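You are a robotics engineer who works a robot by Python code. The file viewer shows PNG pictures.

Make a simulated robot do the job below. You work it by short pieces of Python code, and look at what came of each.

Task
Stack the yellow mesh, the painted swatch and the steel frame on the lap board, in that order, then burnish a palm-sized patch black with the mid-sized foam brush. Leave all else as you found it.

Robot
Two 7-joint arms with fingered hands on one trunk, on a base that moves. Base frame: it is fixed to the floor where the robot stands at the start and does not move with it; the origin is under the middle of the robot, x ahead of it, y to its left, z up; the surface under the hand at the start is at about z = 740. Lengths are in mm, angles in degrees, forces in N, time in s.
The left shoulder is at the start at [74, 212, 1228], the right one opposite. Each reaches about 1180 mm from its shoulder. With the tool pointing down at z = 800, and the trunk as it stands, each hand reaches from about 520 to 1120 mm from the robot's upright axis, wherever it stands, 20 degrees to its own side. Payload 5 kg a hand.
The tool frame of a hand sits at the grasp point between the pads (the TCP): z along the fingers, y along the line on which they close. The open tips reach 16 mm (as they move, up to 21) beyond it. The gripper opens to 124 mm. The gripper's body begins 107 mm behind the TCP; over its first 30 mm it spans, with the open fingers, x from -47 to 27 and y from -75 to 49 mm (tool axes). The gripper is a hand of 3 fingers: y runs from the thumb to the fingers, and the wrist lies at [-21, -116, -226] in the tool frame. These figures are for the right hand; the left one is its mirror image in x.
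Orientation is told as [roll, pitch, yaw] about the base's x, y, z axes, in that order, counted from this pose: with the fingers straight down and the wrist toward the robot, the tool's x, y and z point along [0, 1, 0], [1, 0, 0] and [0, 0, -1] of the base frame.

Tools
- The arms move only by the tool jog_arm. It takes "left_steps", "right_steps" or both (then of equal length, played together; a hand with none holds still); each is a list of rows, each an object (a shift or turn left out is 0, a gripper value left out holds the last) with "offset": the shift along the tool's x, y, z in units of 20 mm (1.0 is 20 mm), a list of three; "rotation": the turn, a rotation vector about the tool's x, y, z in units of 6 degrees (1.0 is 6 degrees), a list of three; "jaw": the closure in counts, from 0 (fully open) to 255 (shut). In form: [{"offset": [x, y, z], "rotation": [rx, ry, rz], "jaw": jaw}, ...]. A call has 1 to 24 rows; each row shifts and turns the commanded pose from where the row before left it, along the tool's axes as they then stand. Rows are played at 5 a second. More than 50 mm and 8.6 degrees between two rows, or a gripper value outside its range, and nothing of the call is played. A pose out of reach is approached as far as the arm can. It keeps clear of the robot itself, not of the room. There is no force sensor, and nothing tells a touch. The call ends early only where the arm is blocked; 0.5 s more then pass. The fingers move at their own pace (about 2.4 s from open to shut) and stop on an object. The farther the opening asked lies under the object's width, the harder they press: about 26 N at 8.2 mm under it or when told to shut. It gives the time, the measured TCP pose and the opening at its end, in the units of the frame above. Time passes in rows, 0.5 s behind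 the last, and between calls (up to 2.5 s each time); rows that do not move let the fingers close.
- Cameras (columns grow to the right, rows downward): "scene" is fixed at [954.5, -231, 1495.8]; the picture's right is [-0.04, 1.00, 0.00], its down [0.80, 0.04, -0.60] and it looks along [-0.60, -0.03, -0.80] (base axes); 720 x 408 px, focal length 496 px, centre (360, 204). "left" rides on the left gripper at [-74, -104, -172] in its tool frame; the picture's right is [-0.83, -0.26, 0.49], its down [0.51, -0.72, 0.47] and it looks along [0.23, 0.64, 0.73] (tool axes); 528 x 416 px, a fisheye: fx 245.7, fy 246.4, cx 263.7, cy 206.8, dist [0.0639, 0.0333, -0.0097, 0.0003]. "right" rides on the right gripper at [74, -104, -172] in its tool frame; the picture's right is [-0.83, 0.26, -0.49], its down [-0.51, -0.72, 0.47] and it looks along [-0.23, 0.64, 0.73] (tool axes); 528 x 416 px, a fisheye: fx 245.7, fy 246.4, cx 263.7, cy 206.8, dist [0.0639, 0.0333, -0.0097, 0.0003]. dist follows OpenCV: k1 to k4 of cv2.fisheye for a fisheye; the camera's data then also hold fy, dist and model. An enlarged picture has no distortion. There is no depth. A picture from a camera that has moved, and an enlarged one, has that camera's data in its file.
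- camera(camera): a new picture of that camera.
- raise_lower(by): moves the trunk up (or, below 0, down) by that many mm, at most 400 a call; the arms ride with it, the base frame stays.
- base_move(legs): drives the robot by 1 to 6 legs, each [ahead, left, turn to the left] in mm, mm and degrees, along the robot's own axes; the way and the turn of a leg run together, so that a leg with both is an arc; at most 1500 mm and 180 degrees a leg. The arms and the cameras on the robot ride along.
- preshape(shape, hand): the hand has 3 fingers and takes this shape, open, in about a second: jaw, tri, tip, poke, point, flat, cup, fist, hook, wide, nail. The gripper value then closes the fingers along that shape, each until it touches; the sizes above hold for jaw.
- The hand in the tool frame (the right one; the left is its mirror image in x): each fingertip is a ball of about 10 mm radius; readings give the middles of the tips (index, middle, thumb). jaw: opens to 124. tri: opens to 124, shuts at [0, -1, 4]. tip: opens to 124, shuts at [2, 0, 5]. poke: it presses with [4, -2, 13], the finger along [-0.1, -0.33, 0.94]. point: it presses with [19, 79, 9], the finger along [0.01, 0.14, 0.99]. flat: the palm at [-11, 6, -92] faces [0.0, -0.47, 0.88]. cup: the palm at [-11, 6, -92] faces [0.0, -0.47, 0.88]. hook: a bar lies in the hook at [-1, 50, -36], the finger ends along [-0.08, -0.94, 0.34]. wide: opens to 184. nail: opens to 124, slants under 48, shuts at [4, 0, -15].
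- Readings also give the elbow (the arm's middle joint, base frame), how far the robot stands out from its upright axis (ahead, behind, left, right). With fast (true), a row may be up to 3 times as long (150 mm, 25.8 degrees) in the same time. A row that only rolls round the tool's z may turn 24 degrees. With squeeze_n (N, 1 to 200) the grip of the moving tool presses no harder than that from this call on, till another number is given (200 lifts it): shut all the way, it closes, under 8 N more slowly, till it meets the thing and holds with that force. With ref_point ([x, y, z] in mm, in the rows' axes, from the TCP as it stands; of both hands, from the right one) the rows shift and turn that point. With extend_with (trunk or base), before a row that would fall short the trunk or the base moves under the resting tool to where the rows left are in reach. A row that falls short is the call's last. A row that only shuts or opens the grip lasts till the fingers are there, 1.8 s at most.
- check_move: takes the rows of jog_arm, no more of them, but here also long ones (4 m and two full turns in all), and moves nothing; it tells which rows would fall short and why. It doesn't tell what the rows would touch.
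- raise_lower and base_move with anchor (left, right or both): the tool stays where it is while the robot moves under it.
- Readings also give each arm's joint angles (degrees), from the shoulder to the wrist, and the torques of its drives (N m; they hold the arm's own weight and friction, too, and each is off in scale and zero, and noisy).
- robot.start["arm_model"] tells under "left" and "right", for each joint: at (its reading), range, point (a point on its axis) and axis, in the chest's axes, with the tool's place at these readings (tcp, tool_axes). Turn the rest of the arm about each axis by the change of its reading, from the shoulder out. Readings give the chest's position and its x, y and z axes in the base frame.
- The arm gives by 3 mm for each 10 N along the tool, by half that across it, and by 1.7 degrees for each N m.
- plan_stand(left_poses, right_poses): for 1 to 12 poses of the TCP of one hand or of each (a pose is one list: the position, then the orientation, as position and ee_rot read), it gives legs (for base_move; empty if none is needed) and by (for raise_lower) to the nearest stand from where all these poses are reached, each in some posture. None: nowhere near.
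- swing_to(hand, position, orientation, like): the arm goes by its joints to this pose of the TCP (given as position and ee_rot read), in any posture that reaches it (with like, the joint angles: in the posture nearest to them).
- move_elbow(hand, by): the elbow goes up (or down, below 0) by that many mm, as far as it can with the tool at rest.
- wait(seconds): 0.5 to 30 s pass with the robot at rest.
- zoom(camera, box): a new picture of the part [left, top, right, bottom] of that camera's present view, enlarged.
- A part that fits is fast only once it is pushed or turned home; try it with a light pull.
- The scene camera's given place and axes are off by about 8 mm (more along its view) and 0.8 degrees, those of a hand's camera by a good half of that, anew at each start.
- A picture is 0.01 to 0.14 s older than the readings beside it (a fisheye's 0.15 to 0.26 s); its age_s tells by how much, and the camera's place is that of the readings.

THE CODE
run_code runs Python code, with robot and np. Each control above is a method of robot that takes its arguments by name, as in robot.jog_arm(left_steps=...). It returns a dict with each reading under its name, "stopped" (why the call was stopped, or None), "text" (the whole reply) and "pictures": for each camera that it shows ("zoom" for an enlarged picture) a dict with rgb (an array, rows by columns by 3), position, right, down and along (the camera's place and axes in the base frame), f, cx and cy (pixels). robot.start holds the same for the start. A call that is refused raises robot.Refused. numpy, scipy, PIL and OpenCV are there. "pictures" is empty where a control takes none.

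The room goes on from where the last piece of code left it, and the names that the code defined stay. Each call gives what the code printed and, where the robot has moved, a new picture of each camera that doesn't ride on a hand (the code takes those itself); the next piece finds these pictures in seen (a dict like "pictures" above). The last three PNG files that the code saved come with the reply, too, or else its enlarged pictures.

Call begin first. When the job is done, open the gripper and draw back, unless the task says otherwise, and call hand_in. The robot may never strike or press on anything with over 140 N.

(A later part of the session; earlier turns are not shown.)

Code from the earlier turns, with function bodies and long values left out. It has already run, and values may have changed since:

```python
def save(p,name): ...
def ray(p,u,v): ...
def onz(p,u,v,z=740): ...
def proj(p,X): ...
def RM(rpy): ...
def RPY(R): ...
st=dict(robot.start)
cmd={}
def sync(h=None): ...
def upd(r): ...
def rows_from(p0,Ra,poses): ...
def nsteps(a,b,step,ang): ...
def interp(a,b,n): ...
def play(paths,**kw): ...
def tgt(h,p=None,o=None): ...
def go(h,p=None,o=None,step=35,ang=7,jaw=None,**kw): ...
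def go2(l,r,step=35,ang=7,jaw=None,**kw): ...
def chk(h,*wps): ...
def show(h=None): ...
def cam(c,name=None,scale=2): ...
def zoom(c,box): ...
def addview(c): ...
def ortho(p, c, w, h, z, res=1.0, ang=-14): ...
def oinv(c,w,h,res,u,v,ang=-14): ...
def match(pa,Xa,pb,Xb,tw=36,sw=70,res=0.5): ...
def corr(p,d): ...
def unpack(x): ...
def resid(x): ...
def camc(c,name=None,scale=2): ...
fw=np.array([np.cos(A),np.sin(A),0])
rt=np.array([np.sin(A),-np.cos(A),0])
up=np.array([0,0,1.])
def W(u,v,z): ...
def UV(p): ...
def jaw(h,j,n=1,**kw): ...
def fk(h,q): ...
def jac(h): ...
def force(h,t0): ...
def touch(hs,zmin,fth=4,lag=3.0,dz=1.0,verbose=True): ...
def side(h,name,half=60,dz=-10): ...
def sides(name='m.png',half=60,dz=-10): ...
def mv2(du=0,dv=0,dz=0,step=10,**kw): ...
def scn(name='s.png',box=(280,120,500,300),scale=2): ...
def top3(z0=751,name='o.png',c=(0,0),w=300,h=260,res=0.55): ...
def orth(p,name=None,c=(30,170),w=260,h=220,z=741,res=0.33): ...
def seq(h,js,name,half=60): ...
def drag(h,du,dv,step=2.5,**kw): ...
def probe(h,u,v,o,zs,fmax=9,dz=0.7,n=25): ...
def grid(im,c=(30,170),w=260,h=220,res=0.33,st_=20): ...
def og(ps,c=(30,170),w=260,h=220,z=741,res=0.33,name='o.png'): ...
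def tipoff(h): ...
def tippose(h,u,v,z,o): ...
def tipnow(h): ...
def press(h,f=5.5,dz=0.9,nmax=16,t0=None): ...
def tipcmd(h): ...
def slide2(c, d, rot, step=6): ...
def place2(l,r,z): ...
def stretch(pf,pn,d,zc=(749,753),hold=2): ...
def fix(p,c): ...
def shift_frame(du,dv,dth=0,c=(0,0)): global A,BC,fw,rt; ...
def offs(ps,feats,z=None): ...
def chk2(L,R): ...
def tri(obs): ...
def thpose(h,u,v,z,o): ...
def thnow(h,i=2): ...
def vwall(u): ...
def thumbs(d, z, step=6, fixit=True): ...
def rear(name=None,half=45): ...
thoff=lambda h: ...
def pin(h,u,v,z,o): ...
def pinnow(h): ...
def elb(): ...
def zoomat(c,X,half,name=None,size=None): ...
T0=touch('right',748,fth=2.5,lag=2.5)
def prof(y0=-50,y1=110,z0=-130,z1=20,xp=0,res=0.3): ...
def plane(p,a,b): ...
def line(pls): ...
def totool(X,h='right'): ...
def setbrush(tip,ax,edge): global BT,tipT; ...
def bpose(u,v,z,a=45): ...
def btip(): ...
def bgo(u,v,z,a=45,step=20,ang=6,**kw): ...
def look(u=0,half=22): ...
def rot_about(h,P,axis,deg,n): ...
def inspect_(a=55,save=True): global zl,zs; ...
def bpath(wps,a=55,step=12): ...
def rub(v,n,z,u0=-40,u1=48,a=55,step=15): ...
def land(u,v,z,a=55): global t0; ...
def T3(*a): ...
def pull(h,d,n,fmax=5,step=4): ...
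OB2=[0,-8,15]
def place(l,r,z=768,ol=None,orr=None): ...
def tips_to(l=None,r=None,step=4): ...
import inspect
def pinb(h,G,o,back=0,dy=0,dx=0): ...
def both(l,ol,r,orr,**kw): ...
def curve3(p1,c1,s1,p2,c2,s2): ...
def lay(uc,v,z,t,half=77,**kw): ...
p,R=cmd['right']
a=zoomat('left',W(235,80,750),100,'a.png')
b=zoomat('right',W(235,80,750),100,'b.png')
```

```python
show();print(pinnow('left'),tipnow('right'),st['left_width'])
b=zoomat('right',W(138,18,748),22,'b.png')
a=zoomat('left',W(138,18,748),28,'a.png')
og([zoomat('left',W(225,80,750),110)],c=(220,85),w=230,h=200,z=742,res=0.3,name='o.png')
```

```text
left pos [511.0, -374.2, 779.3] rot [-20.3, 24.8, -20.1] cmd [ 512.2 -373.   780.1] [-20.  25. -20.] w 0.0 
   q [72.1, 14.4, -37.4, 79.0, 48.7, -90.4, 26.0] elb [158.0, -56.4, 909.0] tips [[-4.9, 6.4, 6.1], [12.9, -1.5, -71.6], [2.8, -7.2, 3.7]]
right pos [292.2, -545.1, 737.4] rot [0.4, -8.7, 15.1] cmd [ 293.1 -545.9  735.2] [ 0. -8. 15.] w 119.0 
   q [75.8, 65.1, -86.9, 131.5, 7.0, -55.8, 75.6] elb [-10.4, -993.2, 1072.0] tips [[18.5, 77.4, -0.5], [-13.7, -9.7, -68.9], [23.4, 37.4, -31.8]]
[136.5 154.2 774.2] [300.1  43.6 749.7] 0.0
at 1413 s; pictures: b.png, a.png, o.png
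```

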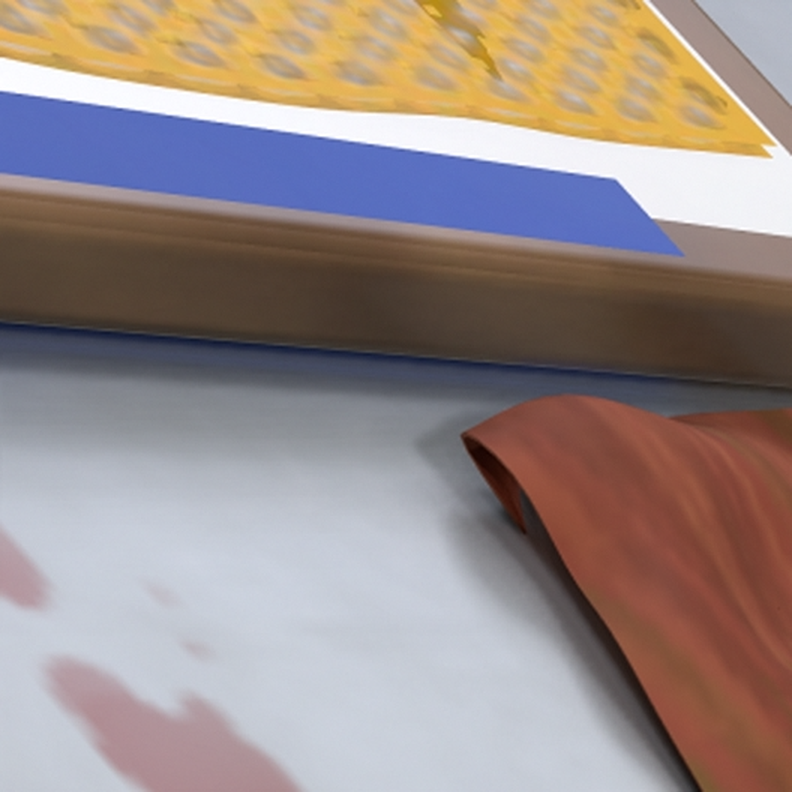

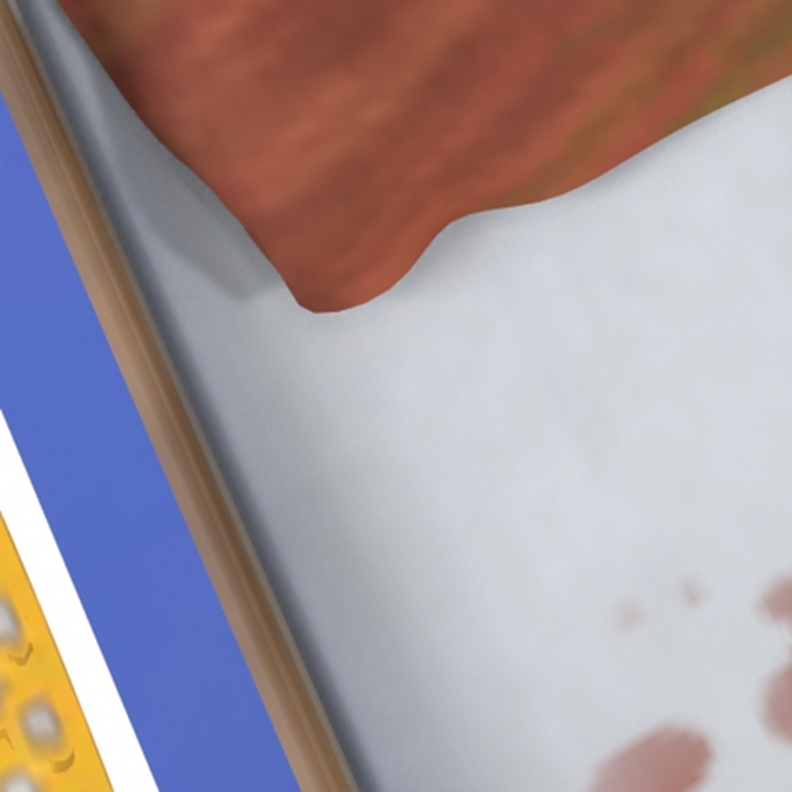

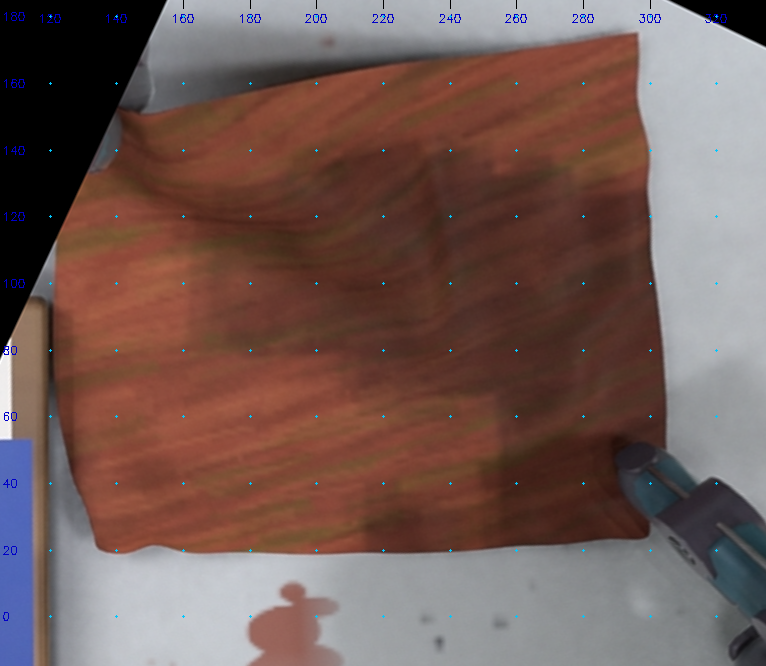

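```python
go('right',cmd['right'][0]+20*up,step=6)
go('right',*pin('right',360,0,880,[10,0,25]),step=20)
upd(robot.preshape(shape='tip',hand='right'));sync('right')
jaw('right',200,1)
go('left',*pin('left',165,135,850,[-15,15,-22]),step=10)
go('left',*pin('left',195,95,950,[-8,0,-25]),step=12)
go('left',*pin('left',190,50,1060,[0,-4,-35]),step=14)
go('right',*pin('right',330,70,950,[55,0,10]),step=20);elb();print(pinnow('left'),pinnow('right'),st['right_width'])
a=zoomat('left',W(210,50,920),80,'a.png')
b=zoomat('right',W(210,50,930),90,'b.png')
s=zoomat('scene',W(220,50,950),100,'s.png',2)
```

```text
L elbow [188.8, -8.2, 975.8] out y 76 R elbow [-38.4, -1028.9, 1152.5]
[ 189.8   48.4 1058.6] [329.7  71.3 948.5] 28.8
at 1429 s; pictures: scene, a.png, b.png, s.png
```

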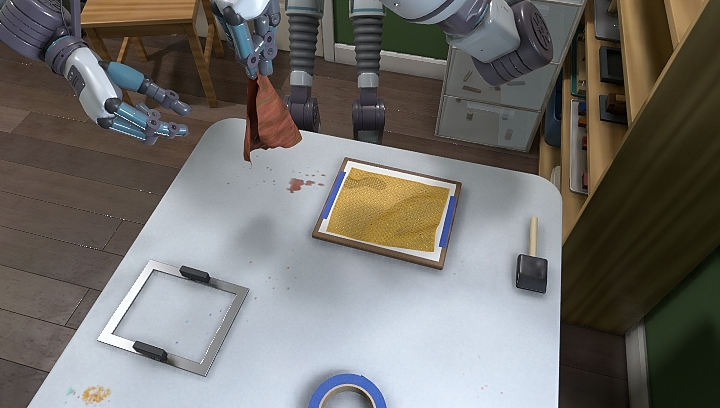

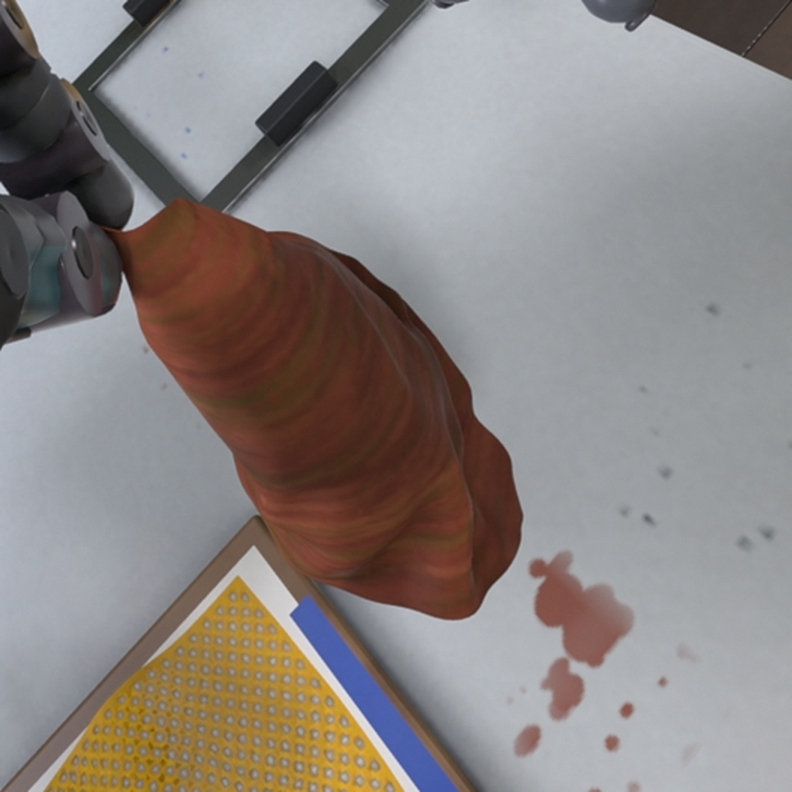

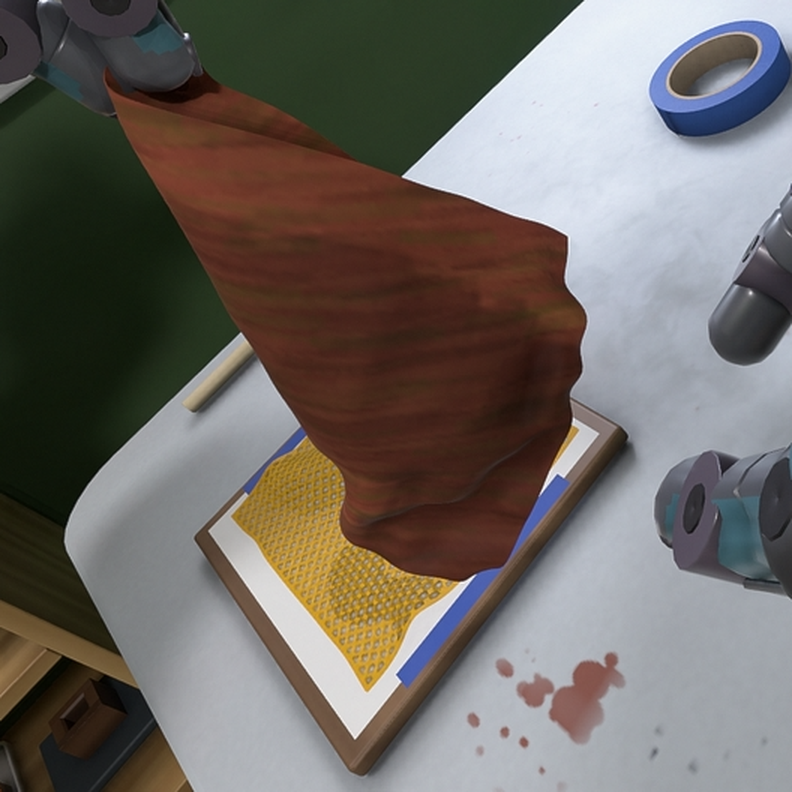

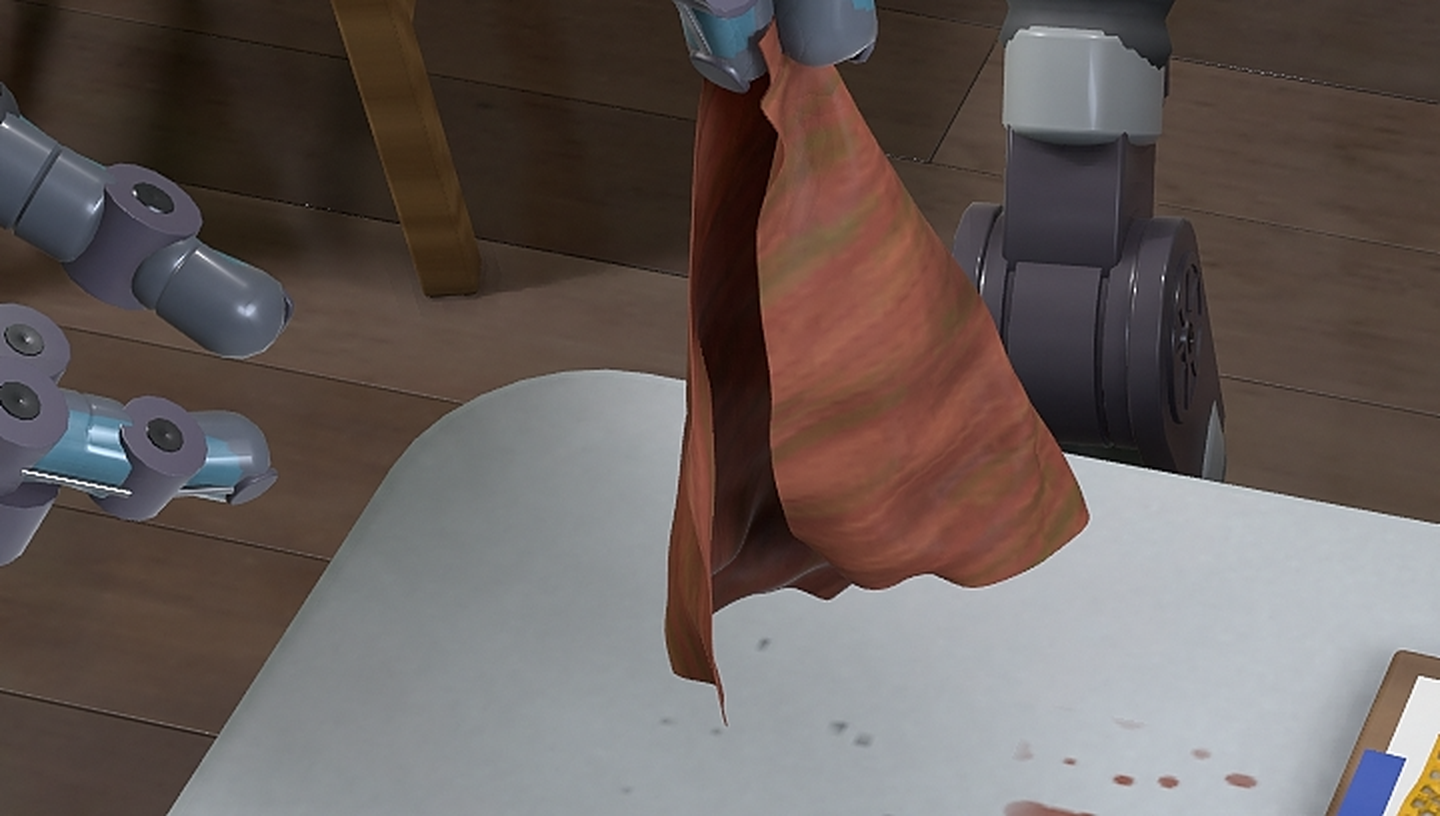

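```python
go('left',*pin('left',170,50,1070,[0,-4,-85]),step=10,ang=5)
robot.wait(seconds=1)
b0=zoomat('right',W(215,75,920),70,'b0.png')
go('right',*pin('right',300,120,935,[62,0,35]),step=15);elb();print(pinnow('left'),pinnow('right'))
b=zoomat('right',W(215,75,920),60,'b.png')
s=zoomat('scene',W(215,75,930),70,'s.png',2)
```

```text
L elbow [201.7, 9.4, 996.1] out y 92 R elbow [65.1, -954.7, 1071.3]
[ 169.7   48.2 1068.3] [299.3 121.8 933.8]
at 1435 s; pictures: scene, b0.png, b.png, s.png
```

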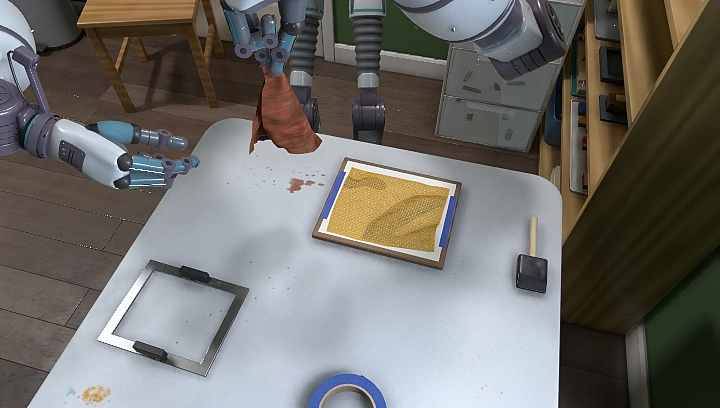

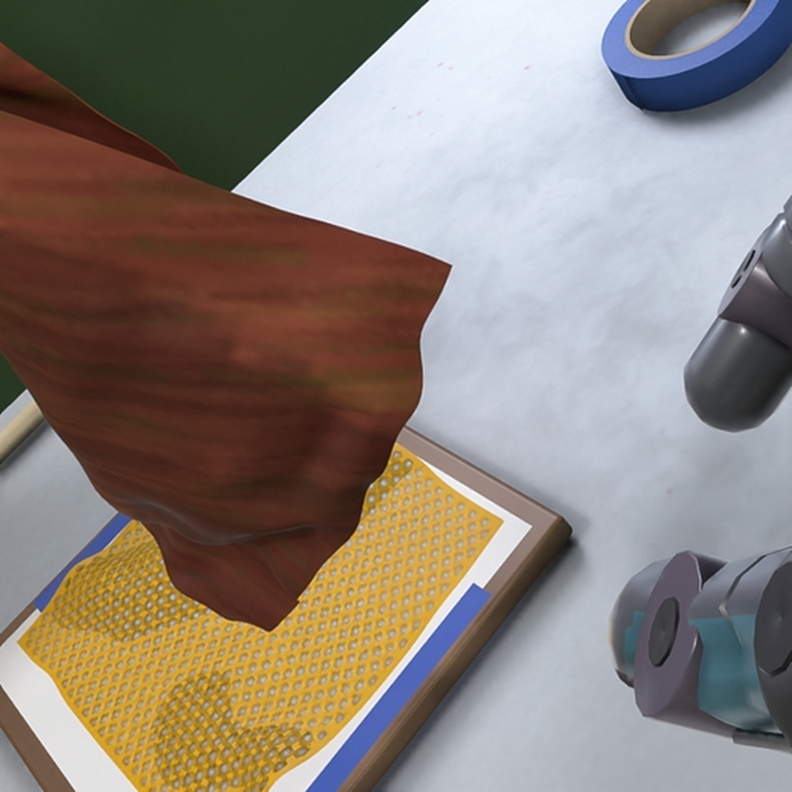

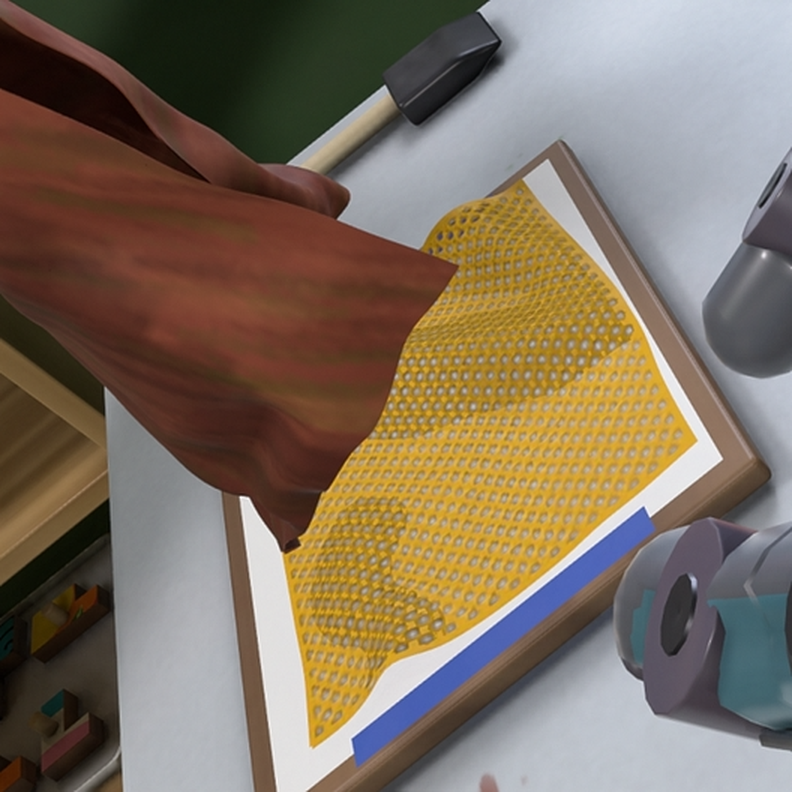

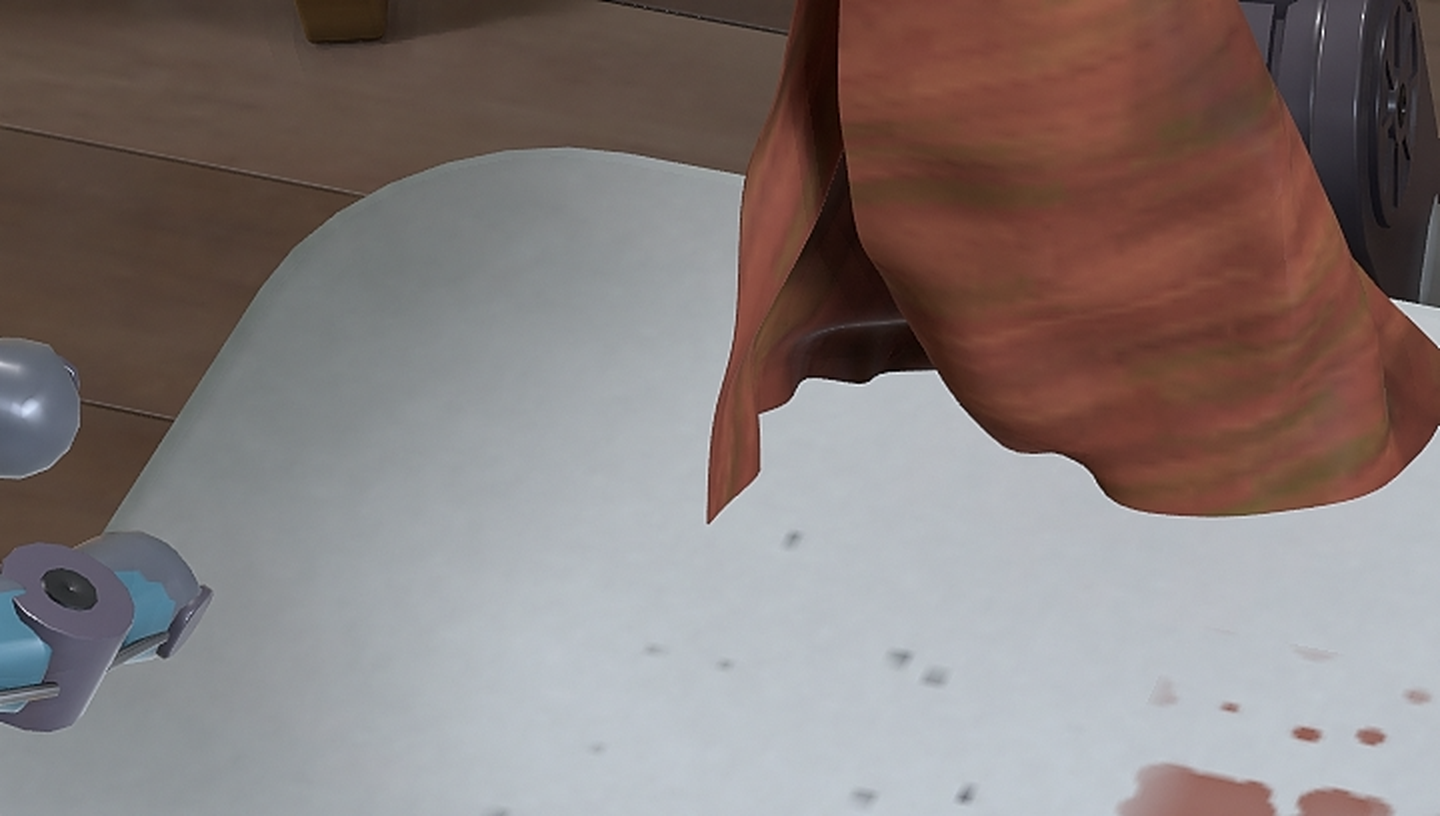

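```python
C=T3((b,(459,266),1.5),(b0,(452,266),1.5))
C2=T3((b,(459,266),1.5),(s,(708,523),2))
C3=T3((b,(459,266),1.5),(b0,(452,266),1.5),(s,(708,523),2))
print('bottom');curve3(b,[(435,302),(408,335),(392,385)],1.5,s,[(708,523),(735,495),(760,470),(759,412),(790,398),(800,378)],2)
print('bottom b0');curve3(b,[(435,302),(408,335),(392,385)],1.5,b0,[(452,266),(438,300),(421,335),(423,385),(405,430),(370,480)],1.5)
print('top');curve3(b,[(410,250),(350,226),(280,202)],1.5,b0,[(452,266),(400,246),(330,224),(240,194),(170,168),(60,128)],1.5)
```

```text
[221.7  95.1 940.3] [1.3, 1.3]
[207.5  93.3 928.6] [2.1, 2.1]
[207.7  96.  930.7] [4.2, 3.5, 1.8]
bottom
(435, 302) [206.1  82.7 925.9] [0.0, 0.0] [754. 476.]
(408, 335) [208.8  74.8 925.3] [0.0, 0.0] [759. 439.]
(392, 385) [213.3  66.5 921.2] [0.0, 0.0] [759. 415.]
bottom b0
(435, 302) [214.5  84.8 931.2] [0.0, 0.0] [430. 317.]
(408, 335) [220.3  78.1 932.7] [0.0, 0.0] [421. 340.]
(392, 385) [227.8  71.2 930.9] [0.0, 0.0] [423. 375.]
top
(410, 250) [225.3  91.2 950.3] [0.0, 0.0] [431. 258.]
(350, 226) [223.   86.1 960.6] [0.1, 0.1] [387. 242.]
(280, 202) [221.3  80.1 971.9] [0.0, 0.0] [336. 226.]
at 1435 s; pictures: none, as the robot has not moved
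```

```python
OR=[65,0,62];G=np.array([205.0,82.0,935.0]);b1=b;s1=s
go('right',*pin('right',260,140,955,[64,0,50]),step=15,ang=6)
go('right',*pinb('right',G,OR,45),step=12,ang=6);elb();print(pinnow('right'),st['right_width'],pinnow('left'))
b=zoomat('right',W(*G),50,'b.png')
s=zoomat('scene',W(*G),55,'s.png',2)
```

```text
L elbow [201.6, 5.1, 994.6] out y 92 R elbow [193.1, -822.4, 1066.7]
[214.4 121.1 953. ] 28.6 [ 170.    48.1 1068.7]
at 1438 s; pictures: scene, b.png, s.png
```

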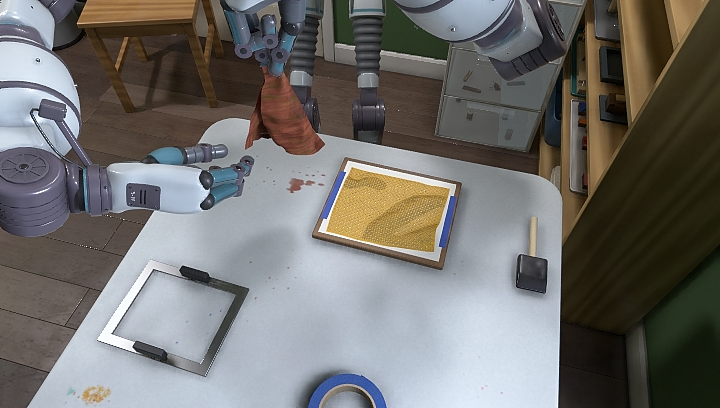

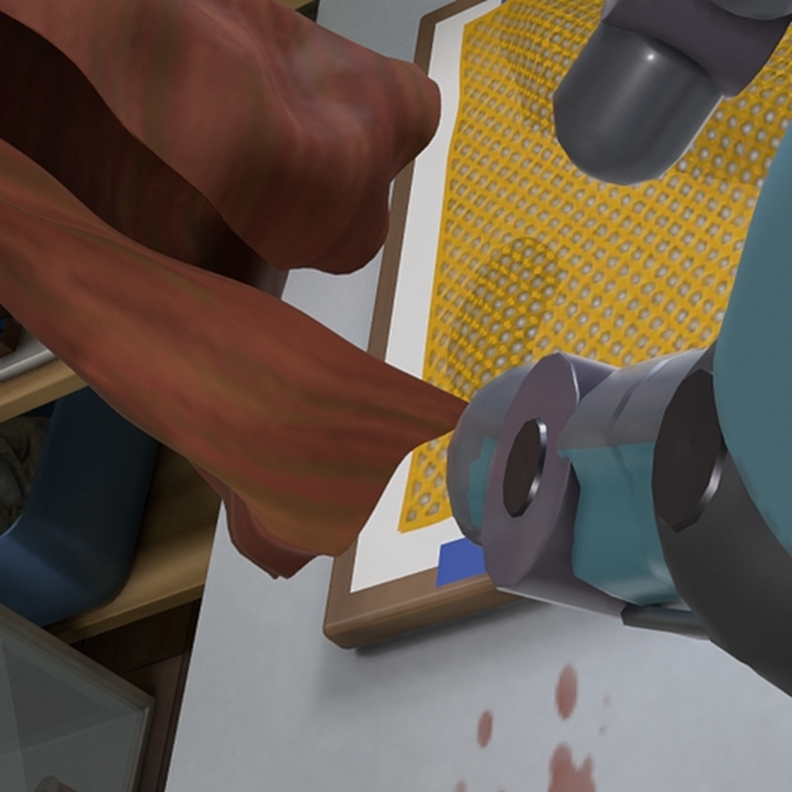

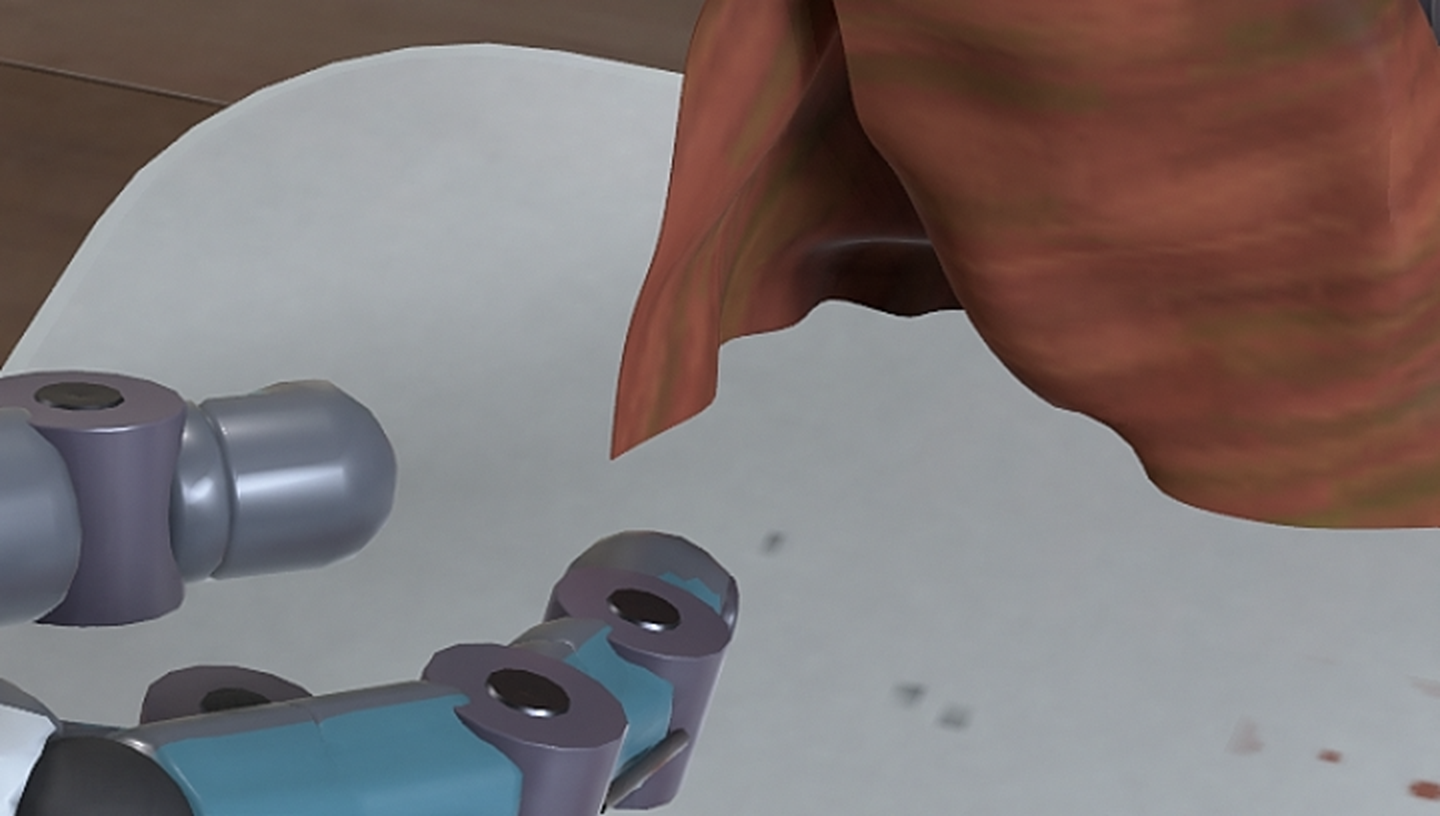

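```python
X=T3((b,(490,413),1.5),(s,(612,460),2))
R=RM(st['right_ee_rot']);P=np.array(st['right_position']);print('corner tool',R.T@(W(*X)-P))
X=T3((b,(408,452),1.5),(s,(715,403),2));print('notch tool',R.T@(W(*X)-P))
go('right',*pinb('right',G,OR,45,-7),step=5)
upd(robot.wait(seconds=3))
b=zoomat('right',W(*G),50,'b.png')
s=zoomat('scene',W(*G),55,'s.png',2)
```

```text
[214.4  94.2 933.1] [1.6, 1.6]
corner tool [-7.3 -6.3 38.1]
[210.9  75.  925.7] [0.9, 0.9]
notch tool [-6.  -7.6 58.9]
at 1443 s; pictures: scene, b.png, s.png
```

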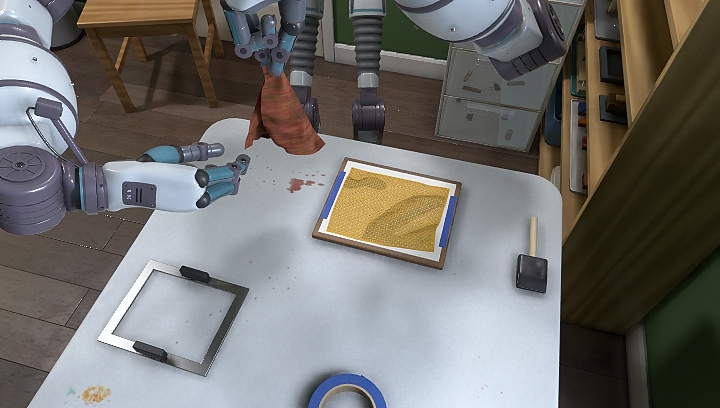

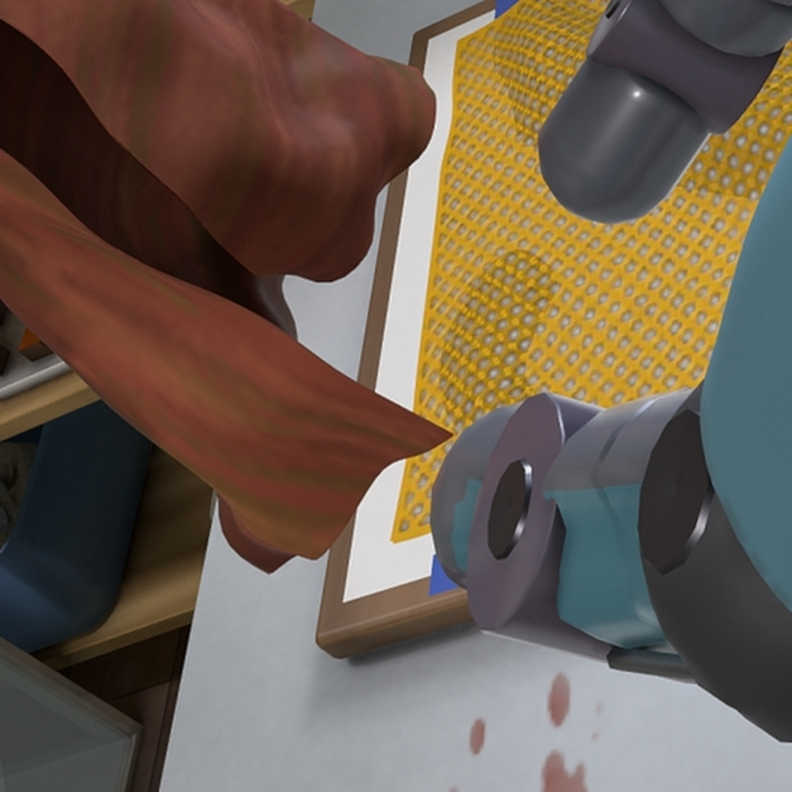

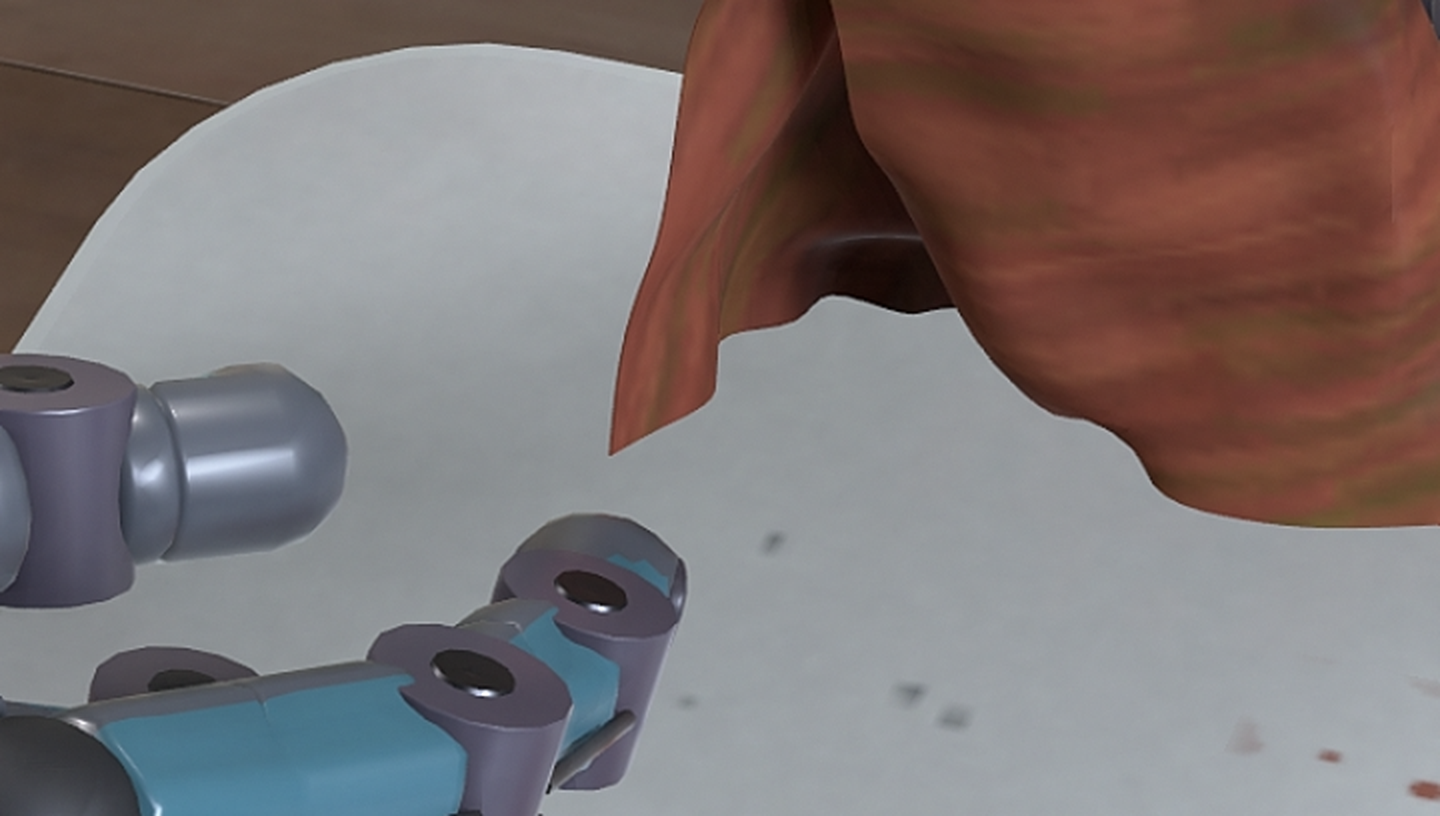

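```python
X=T3((b,(453,436),1.5),(s,(610,455),2))
R=RM(st['right_ee_rot']);P=np.array(st['right_position']);ct=R.T@(W(*X)-P);print('corner tool',ct)
d=ct-np.array([-9,0,-5.0]);print(d)
go('right',cmd['right'][0]+R@d,step=7)
a=zoomat('right',W(*G),45,'a.png')
jaw('right',222,squeeze_n=13);jaw('right',238);jaw('right',255,2);print(st['right_width'],pinnow('right'),np.linalg.norm(pinnow('right')-pinnow('left')))
go('right',cmd['right'][0]-18*R[:,2]+8*R[:,0],step=6)
b=zoomat('right',W(*pinnow('right')),50,'b.png')
```

```text
[216.6  89.6 931.5] [0.4, 0.4]
corner tool [-5.4 -3.9 43.2]
[ 3.6 -3.9 48.2]
0.0 [214.9  74.9 937.1] 141.63289876825132
at 1450 s; pictures: scene, a.png, b.png
```

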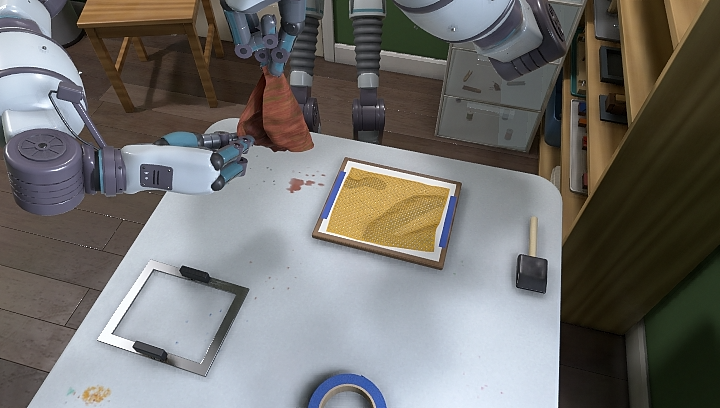

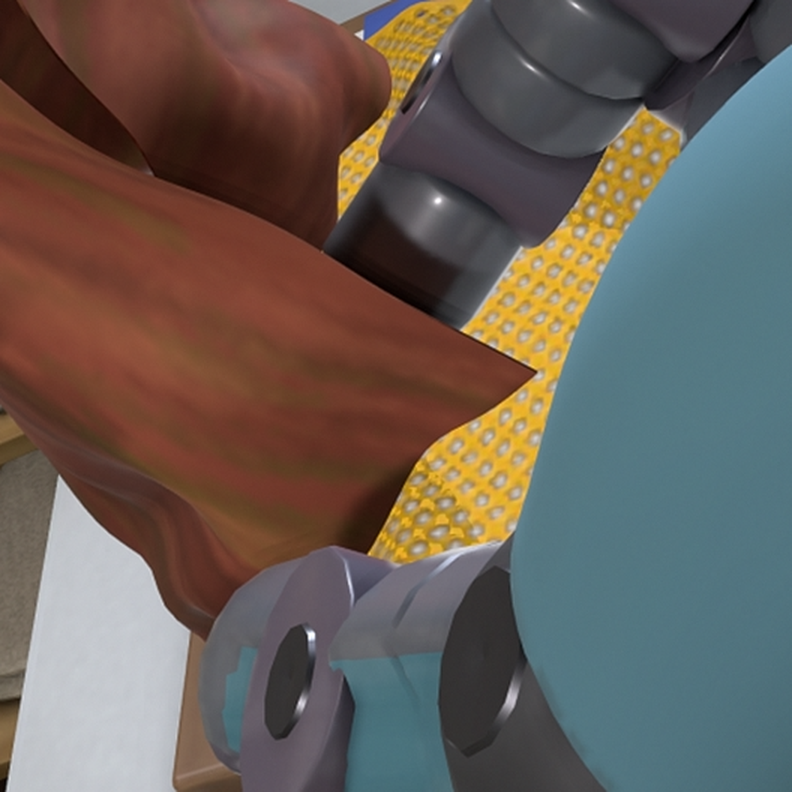

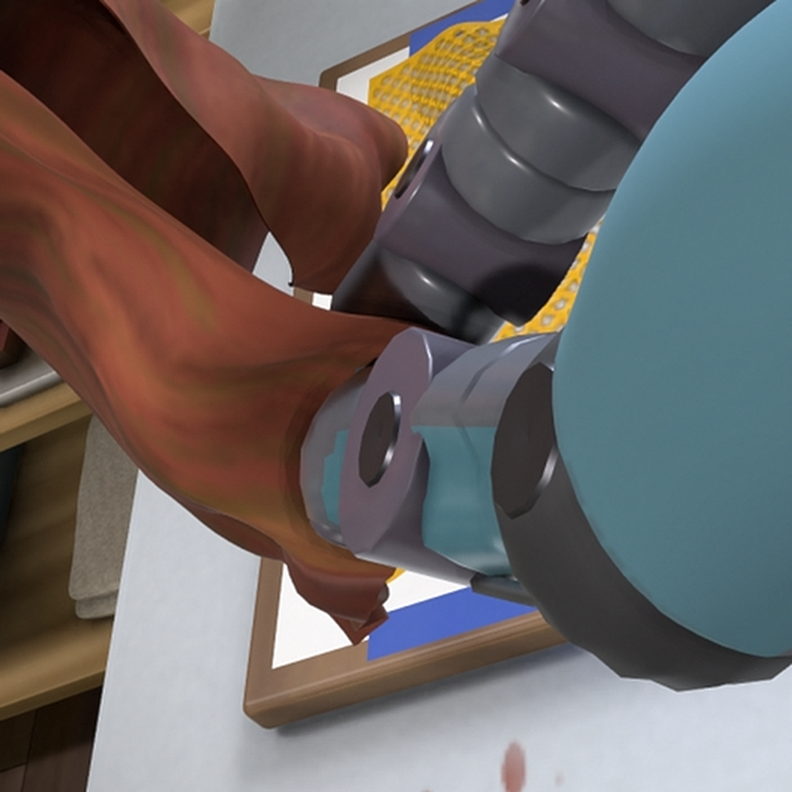

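```python
both((155,40,1055),[0,-4,-70],(245,85,955),[50,0,42])
both((135,30,1035),[-5,-4,-50],(265,50,975),[30,-3,20])
both((120,20,1005),[-15,0,-25],(272,20,1005),[15,0,-3]);elb()
a=zoomat('left',W(200,20,950),100,'a.png')
b=zoomat('right',W(190,20,950),100,'b.png')
s=zoomat('scene',W(190,20,930),100,'s.png',2)
```

```text
[ 155.4   38.  1053.6] [245.1  85.  953.7] dist 142 0.0 0.0 True
[ 133.7   28.8 1034.6] [263.9  51.2 974.8] dist 145 0.0 0.0 True
[ 119.9   19.  1002.6] [ 272.    20.1 1005.2] dist 152 0.0 0.0 True
L elbow [115.4, 61.2, 921.4] out y 146 R elbow [89.4, -967.6, 1195.2]
at 1460 s; pictures: scene, a.png, b.png, s.png
```

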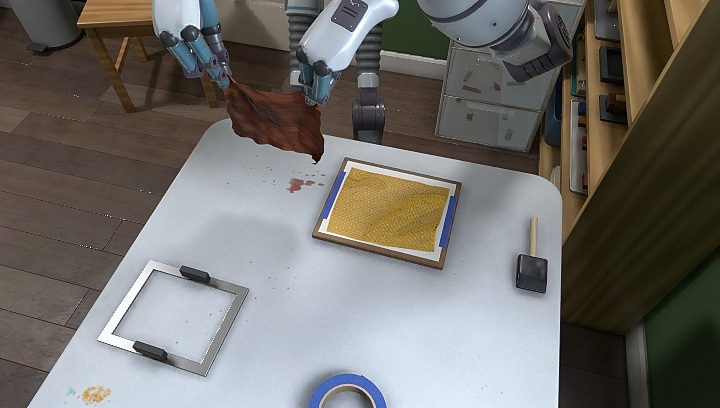

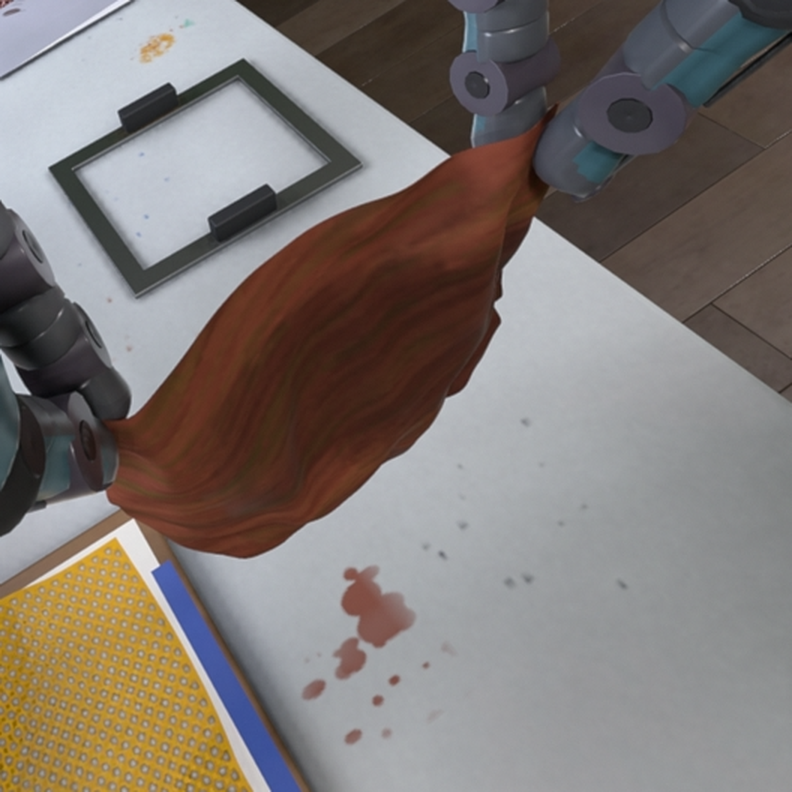

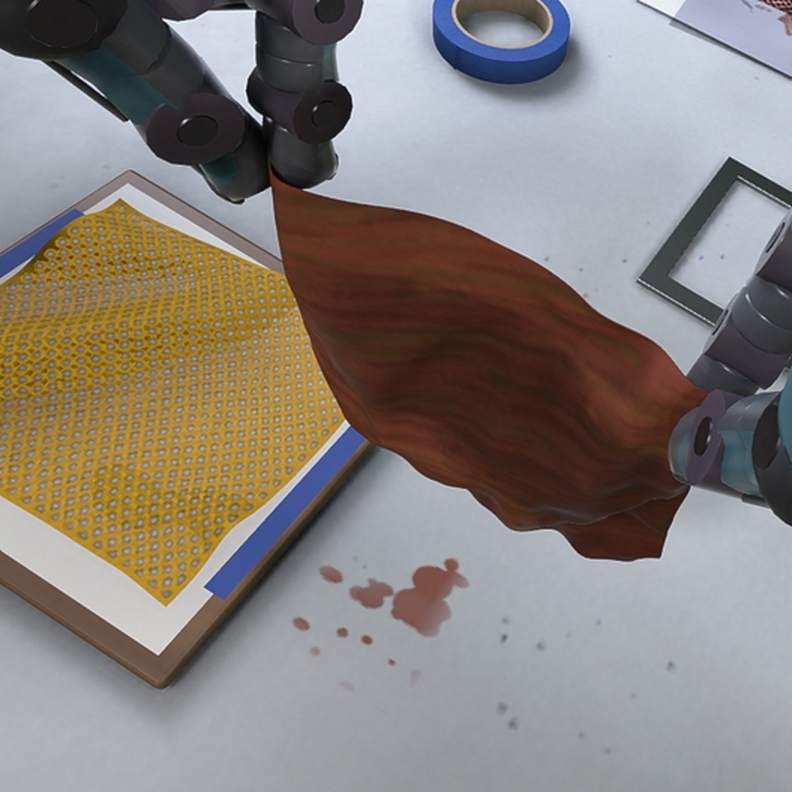

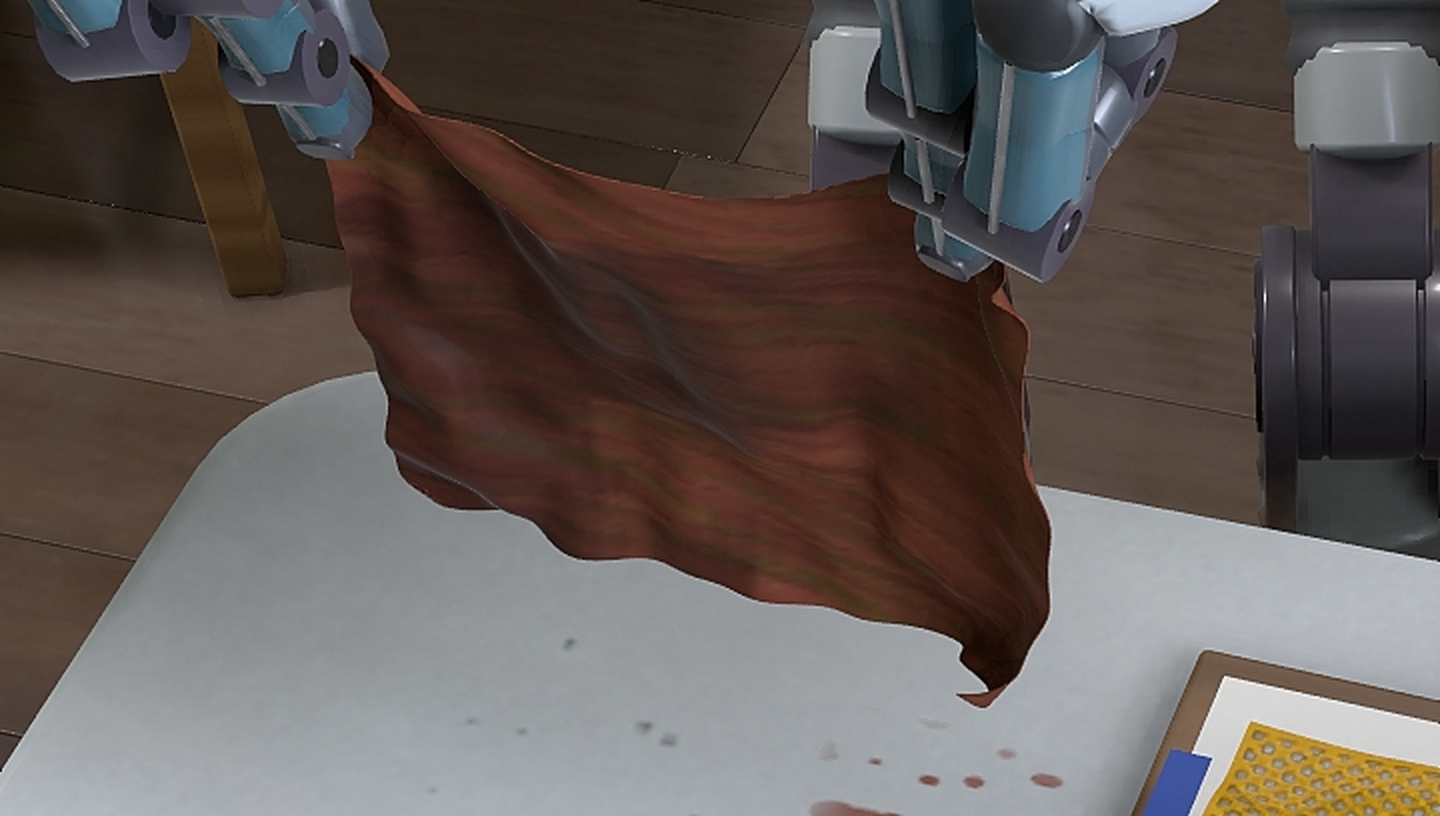

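```python
lay(130,0,975,0,step=15);elb()
lay(60,-40,950,0,step=15);elb()
print(st['chest position'])
```

```text
[ 53.2  -2.1 974. ] [207.8   0.  977.8] dist 155 0.0 0.0 True
L elbow [60.1, 111.1, 913.7] out y 198 R elbow [149.4, -914.0, 1171.5]
[-17.8 -43.4 949. ] [137.7 -38.9 952.4] dist 156 0.0 0.0 True
L elbow [-8.6, 168.0, 920.9] out y 260 R elbow [201.0, -843.4, 1145.7]
[-204.1, -365.0, 1236.2]
at 1467 s; pictures: scene
```

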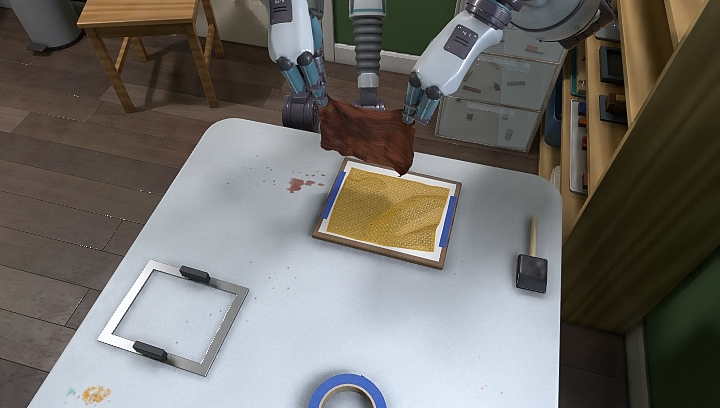

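```python
r=upd(robot.move_elbow(hand='left',by=-100));elb();print(pinnow('left'),pinnow('right'));show()
```

```text
L elbow [11.0, 8.0, 821.3] out y 83 R elbow [202.8, -846.1, 1146.0]
[-18.4 -44.1 947.9] [137.5 -39.1 952.7]
left pos [353.8, -175.6, 953.7] rot [-15.2, -0.3, -24.9] cmd [ 357.5 -178.   955.8] [-15.   0. -25.] w 0.0 
   q [49.7, 19.5, 2.0, 125.8, 49.1, -107.6, 8.3] elb [11.0, 8.0, 821.3] tips [[-5.4, 4.9, 5.4], [12.9, -1.5, -71.6], [4.4, -8.0, 2.9]]
right pos [320.3, -331.1, 958.5] rot [14.9, 0.4, -3.0] cmd [ 319.5 -330.4  957.8] [15.  0. -3.] w 0.0 
   q [105.8, 38.5, -85.7, 133.9, 42.2, -86.2, 102.7] elb [202.8, -846.1, 1146.0] tips [[3.2, 7.4, 4.9], [-12.9, -2.1, -71.1], [1.7, -10.0, 4.2]]
at 1471 s; pictures: scene
```

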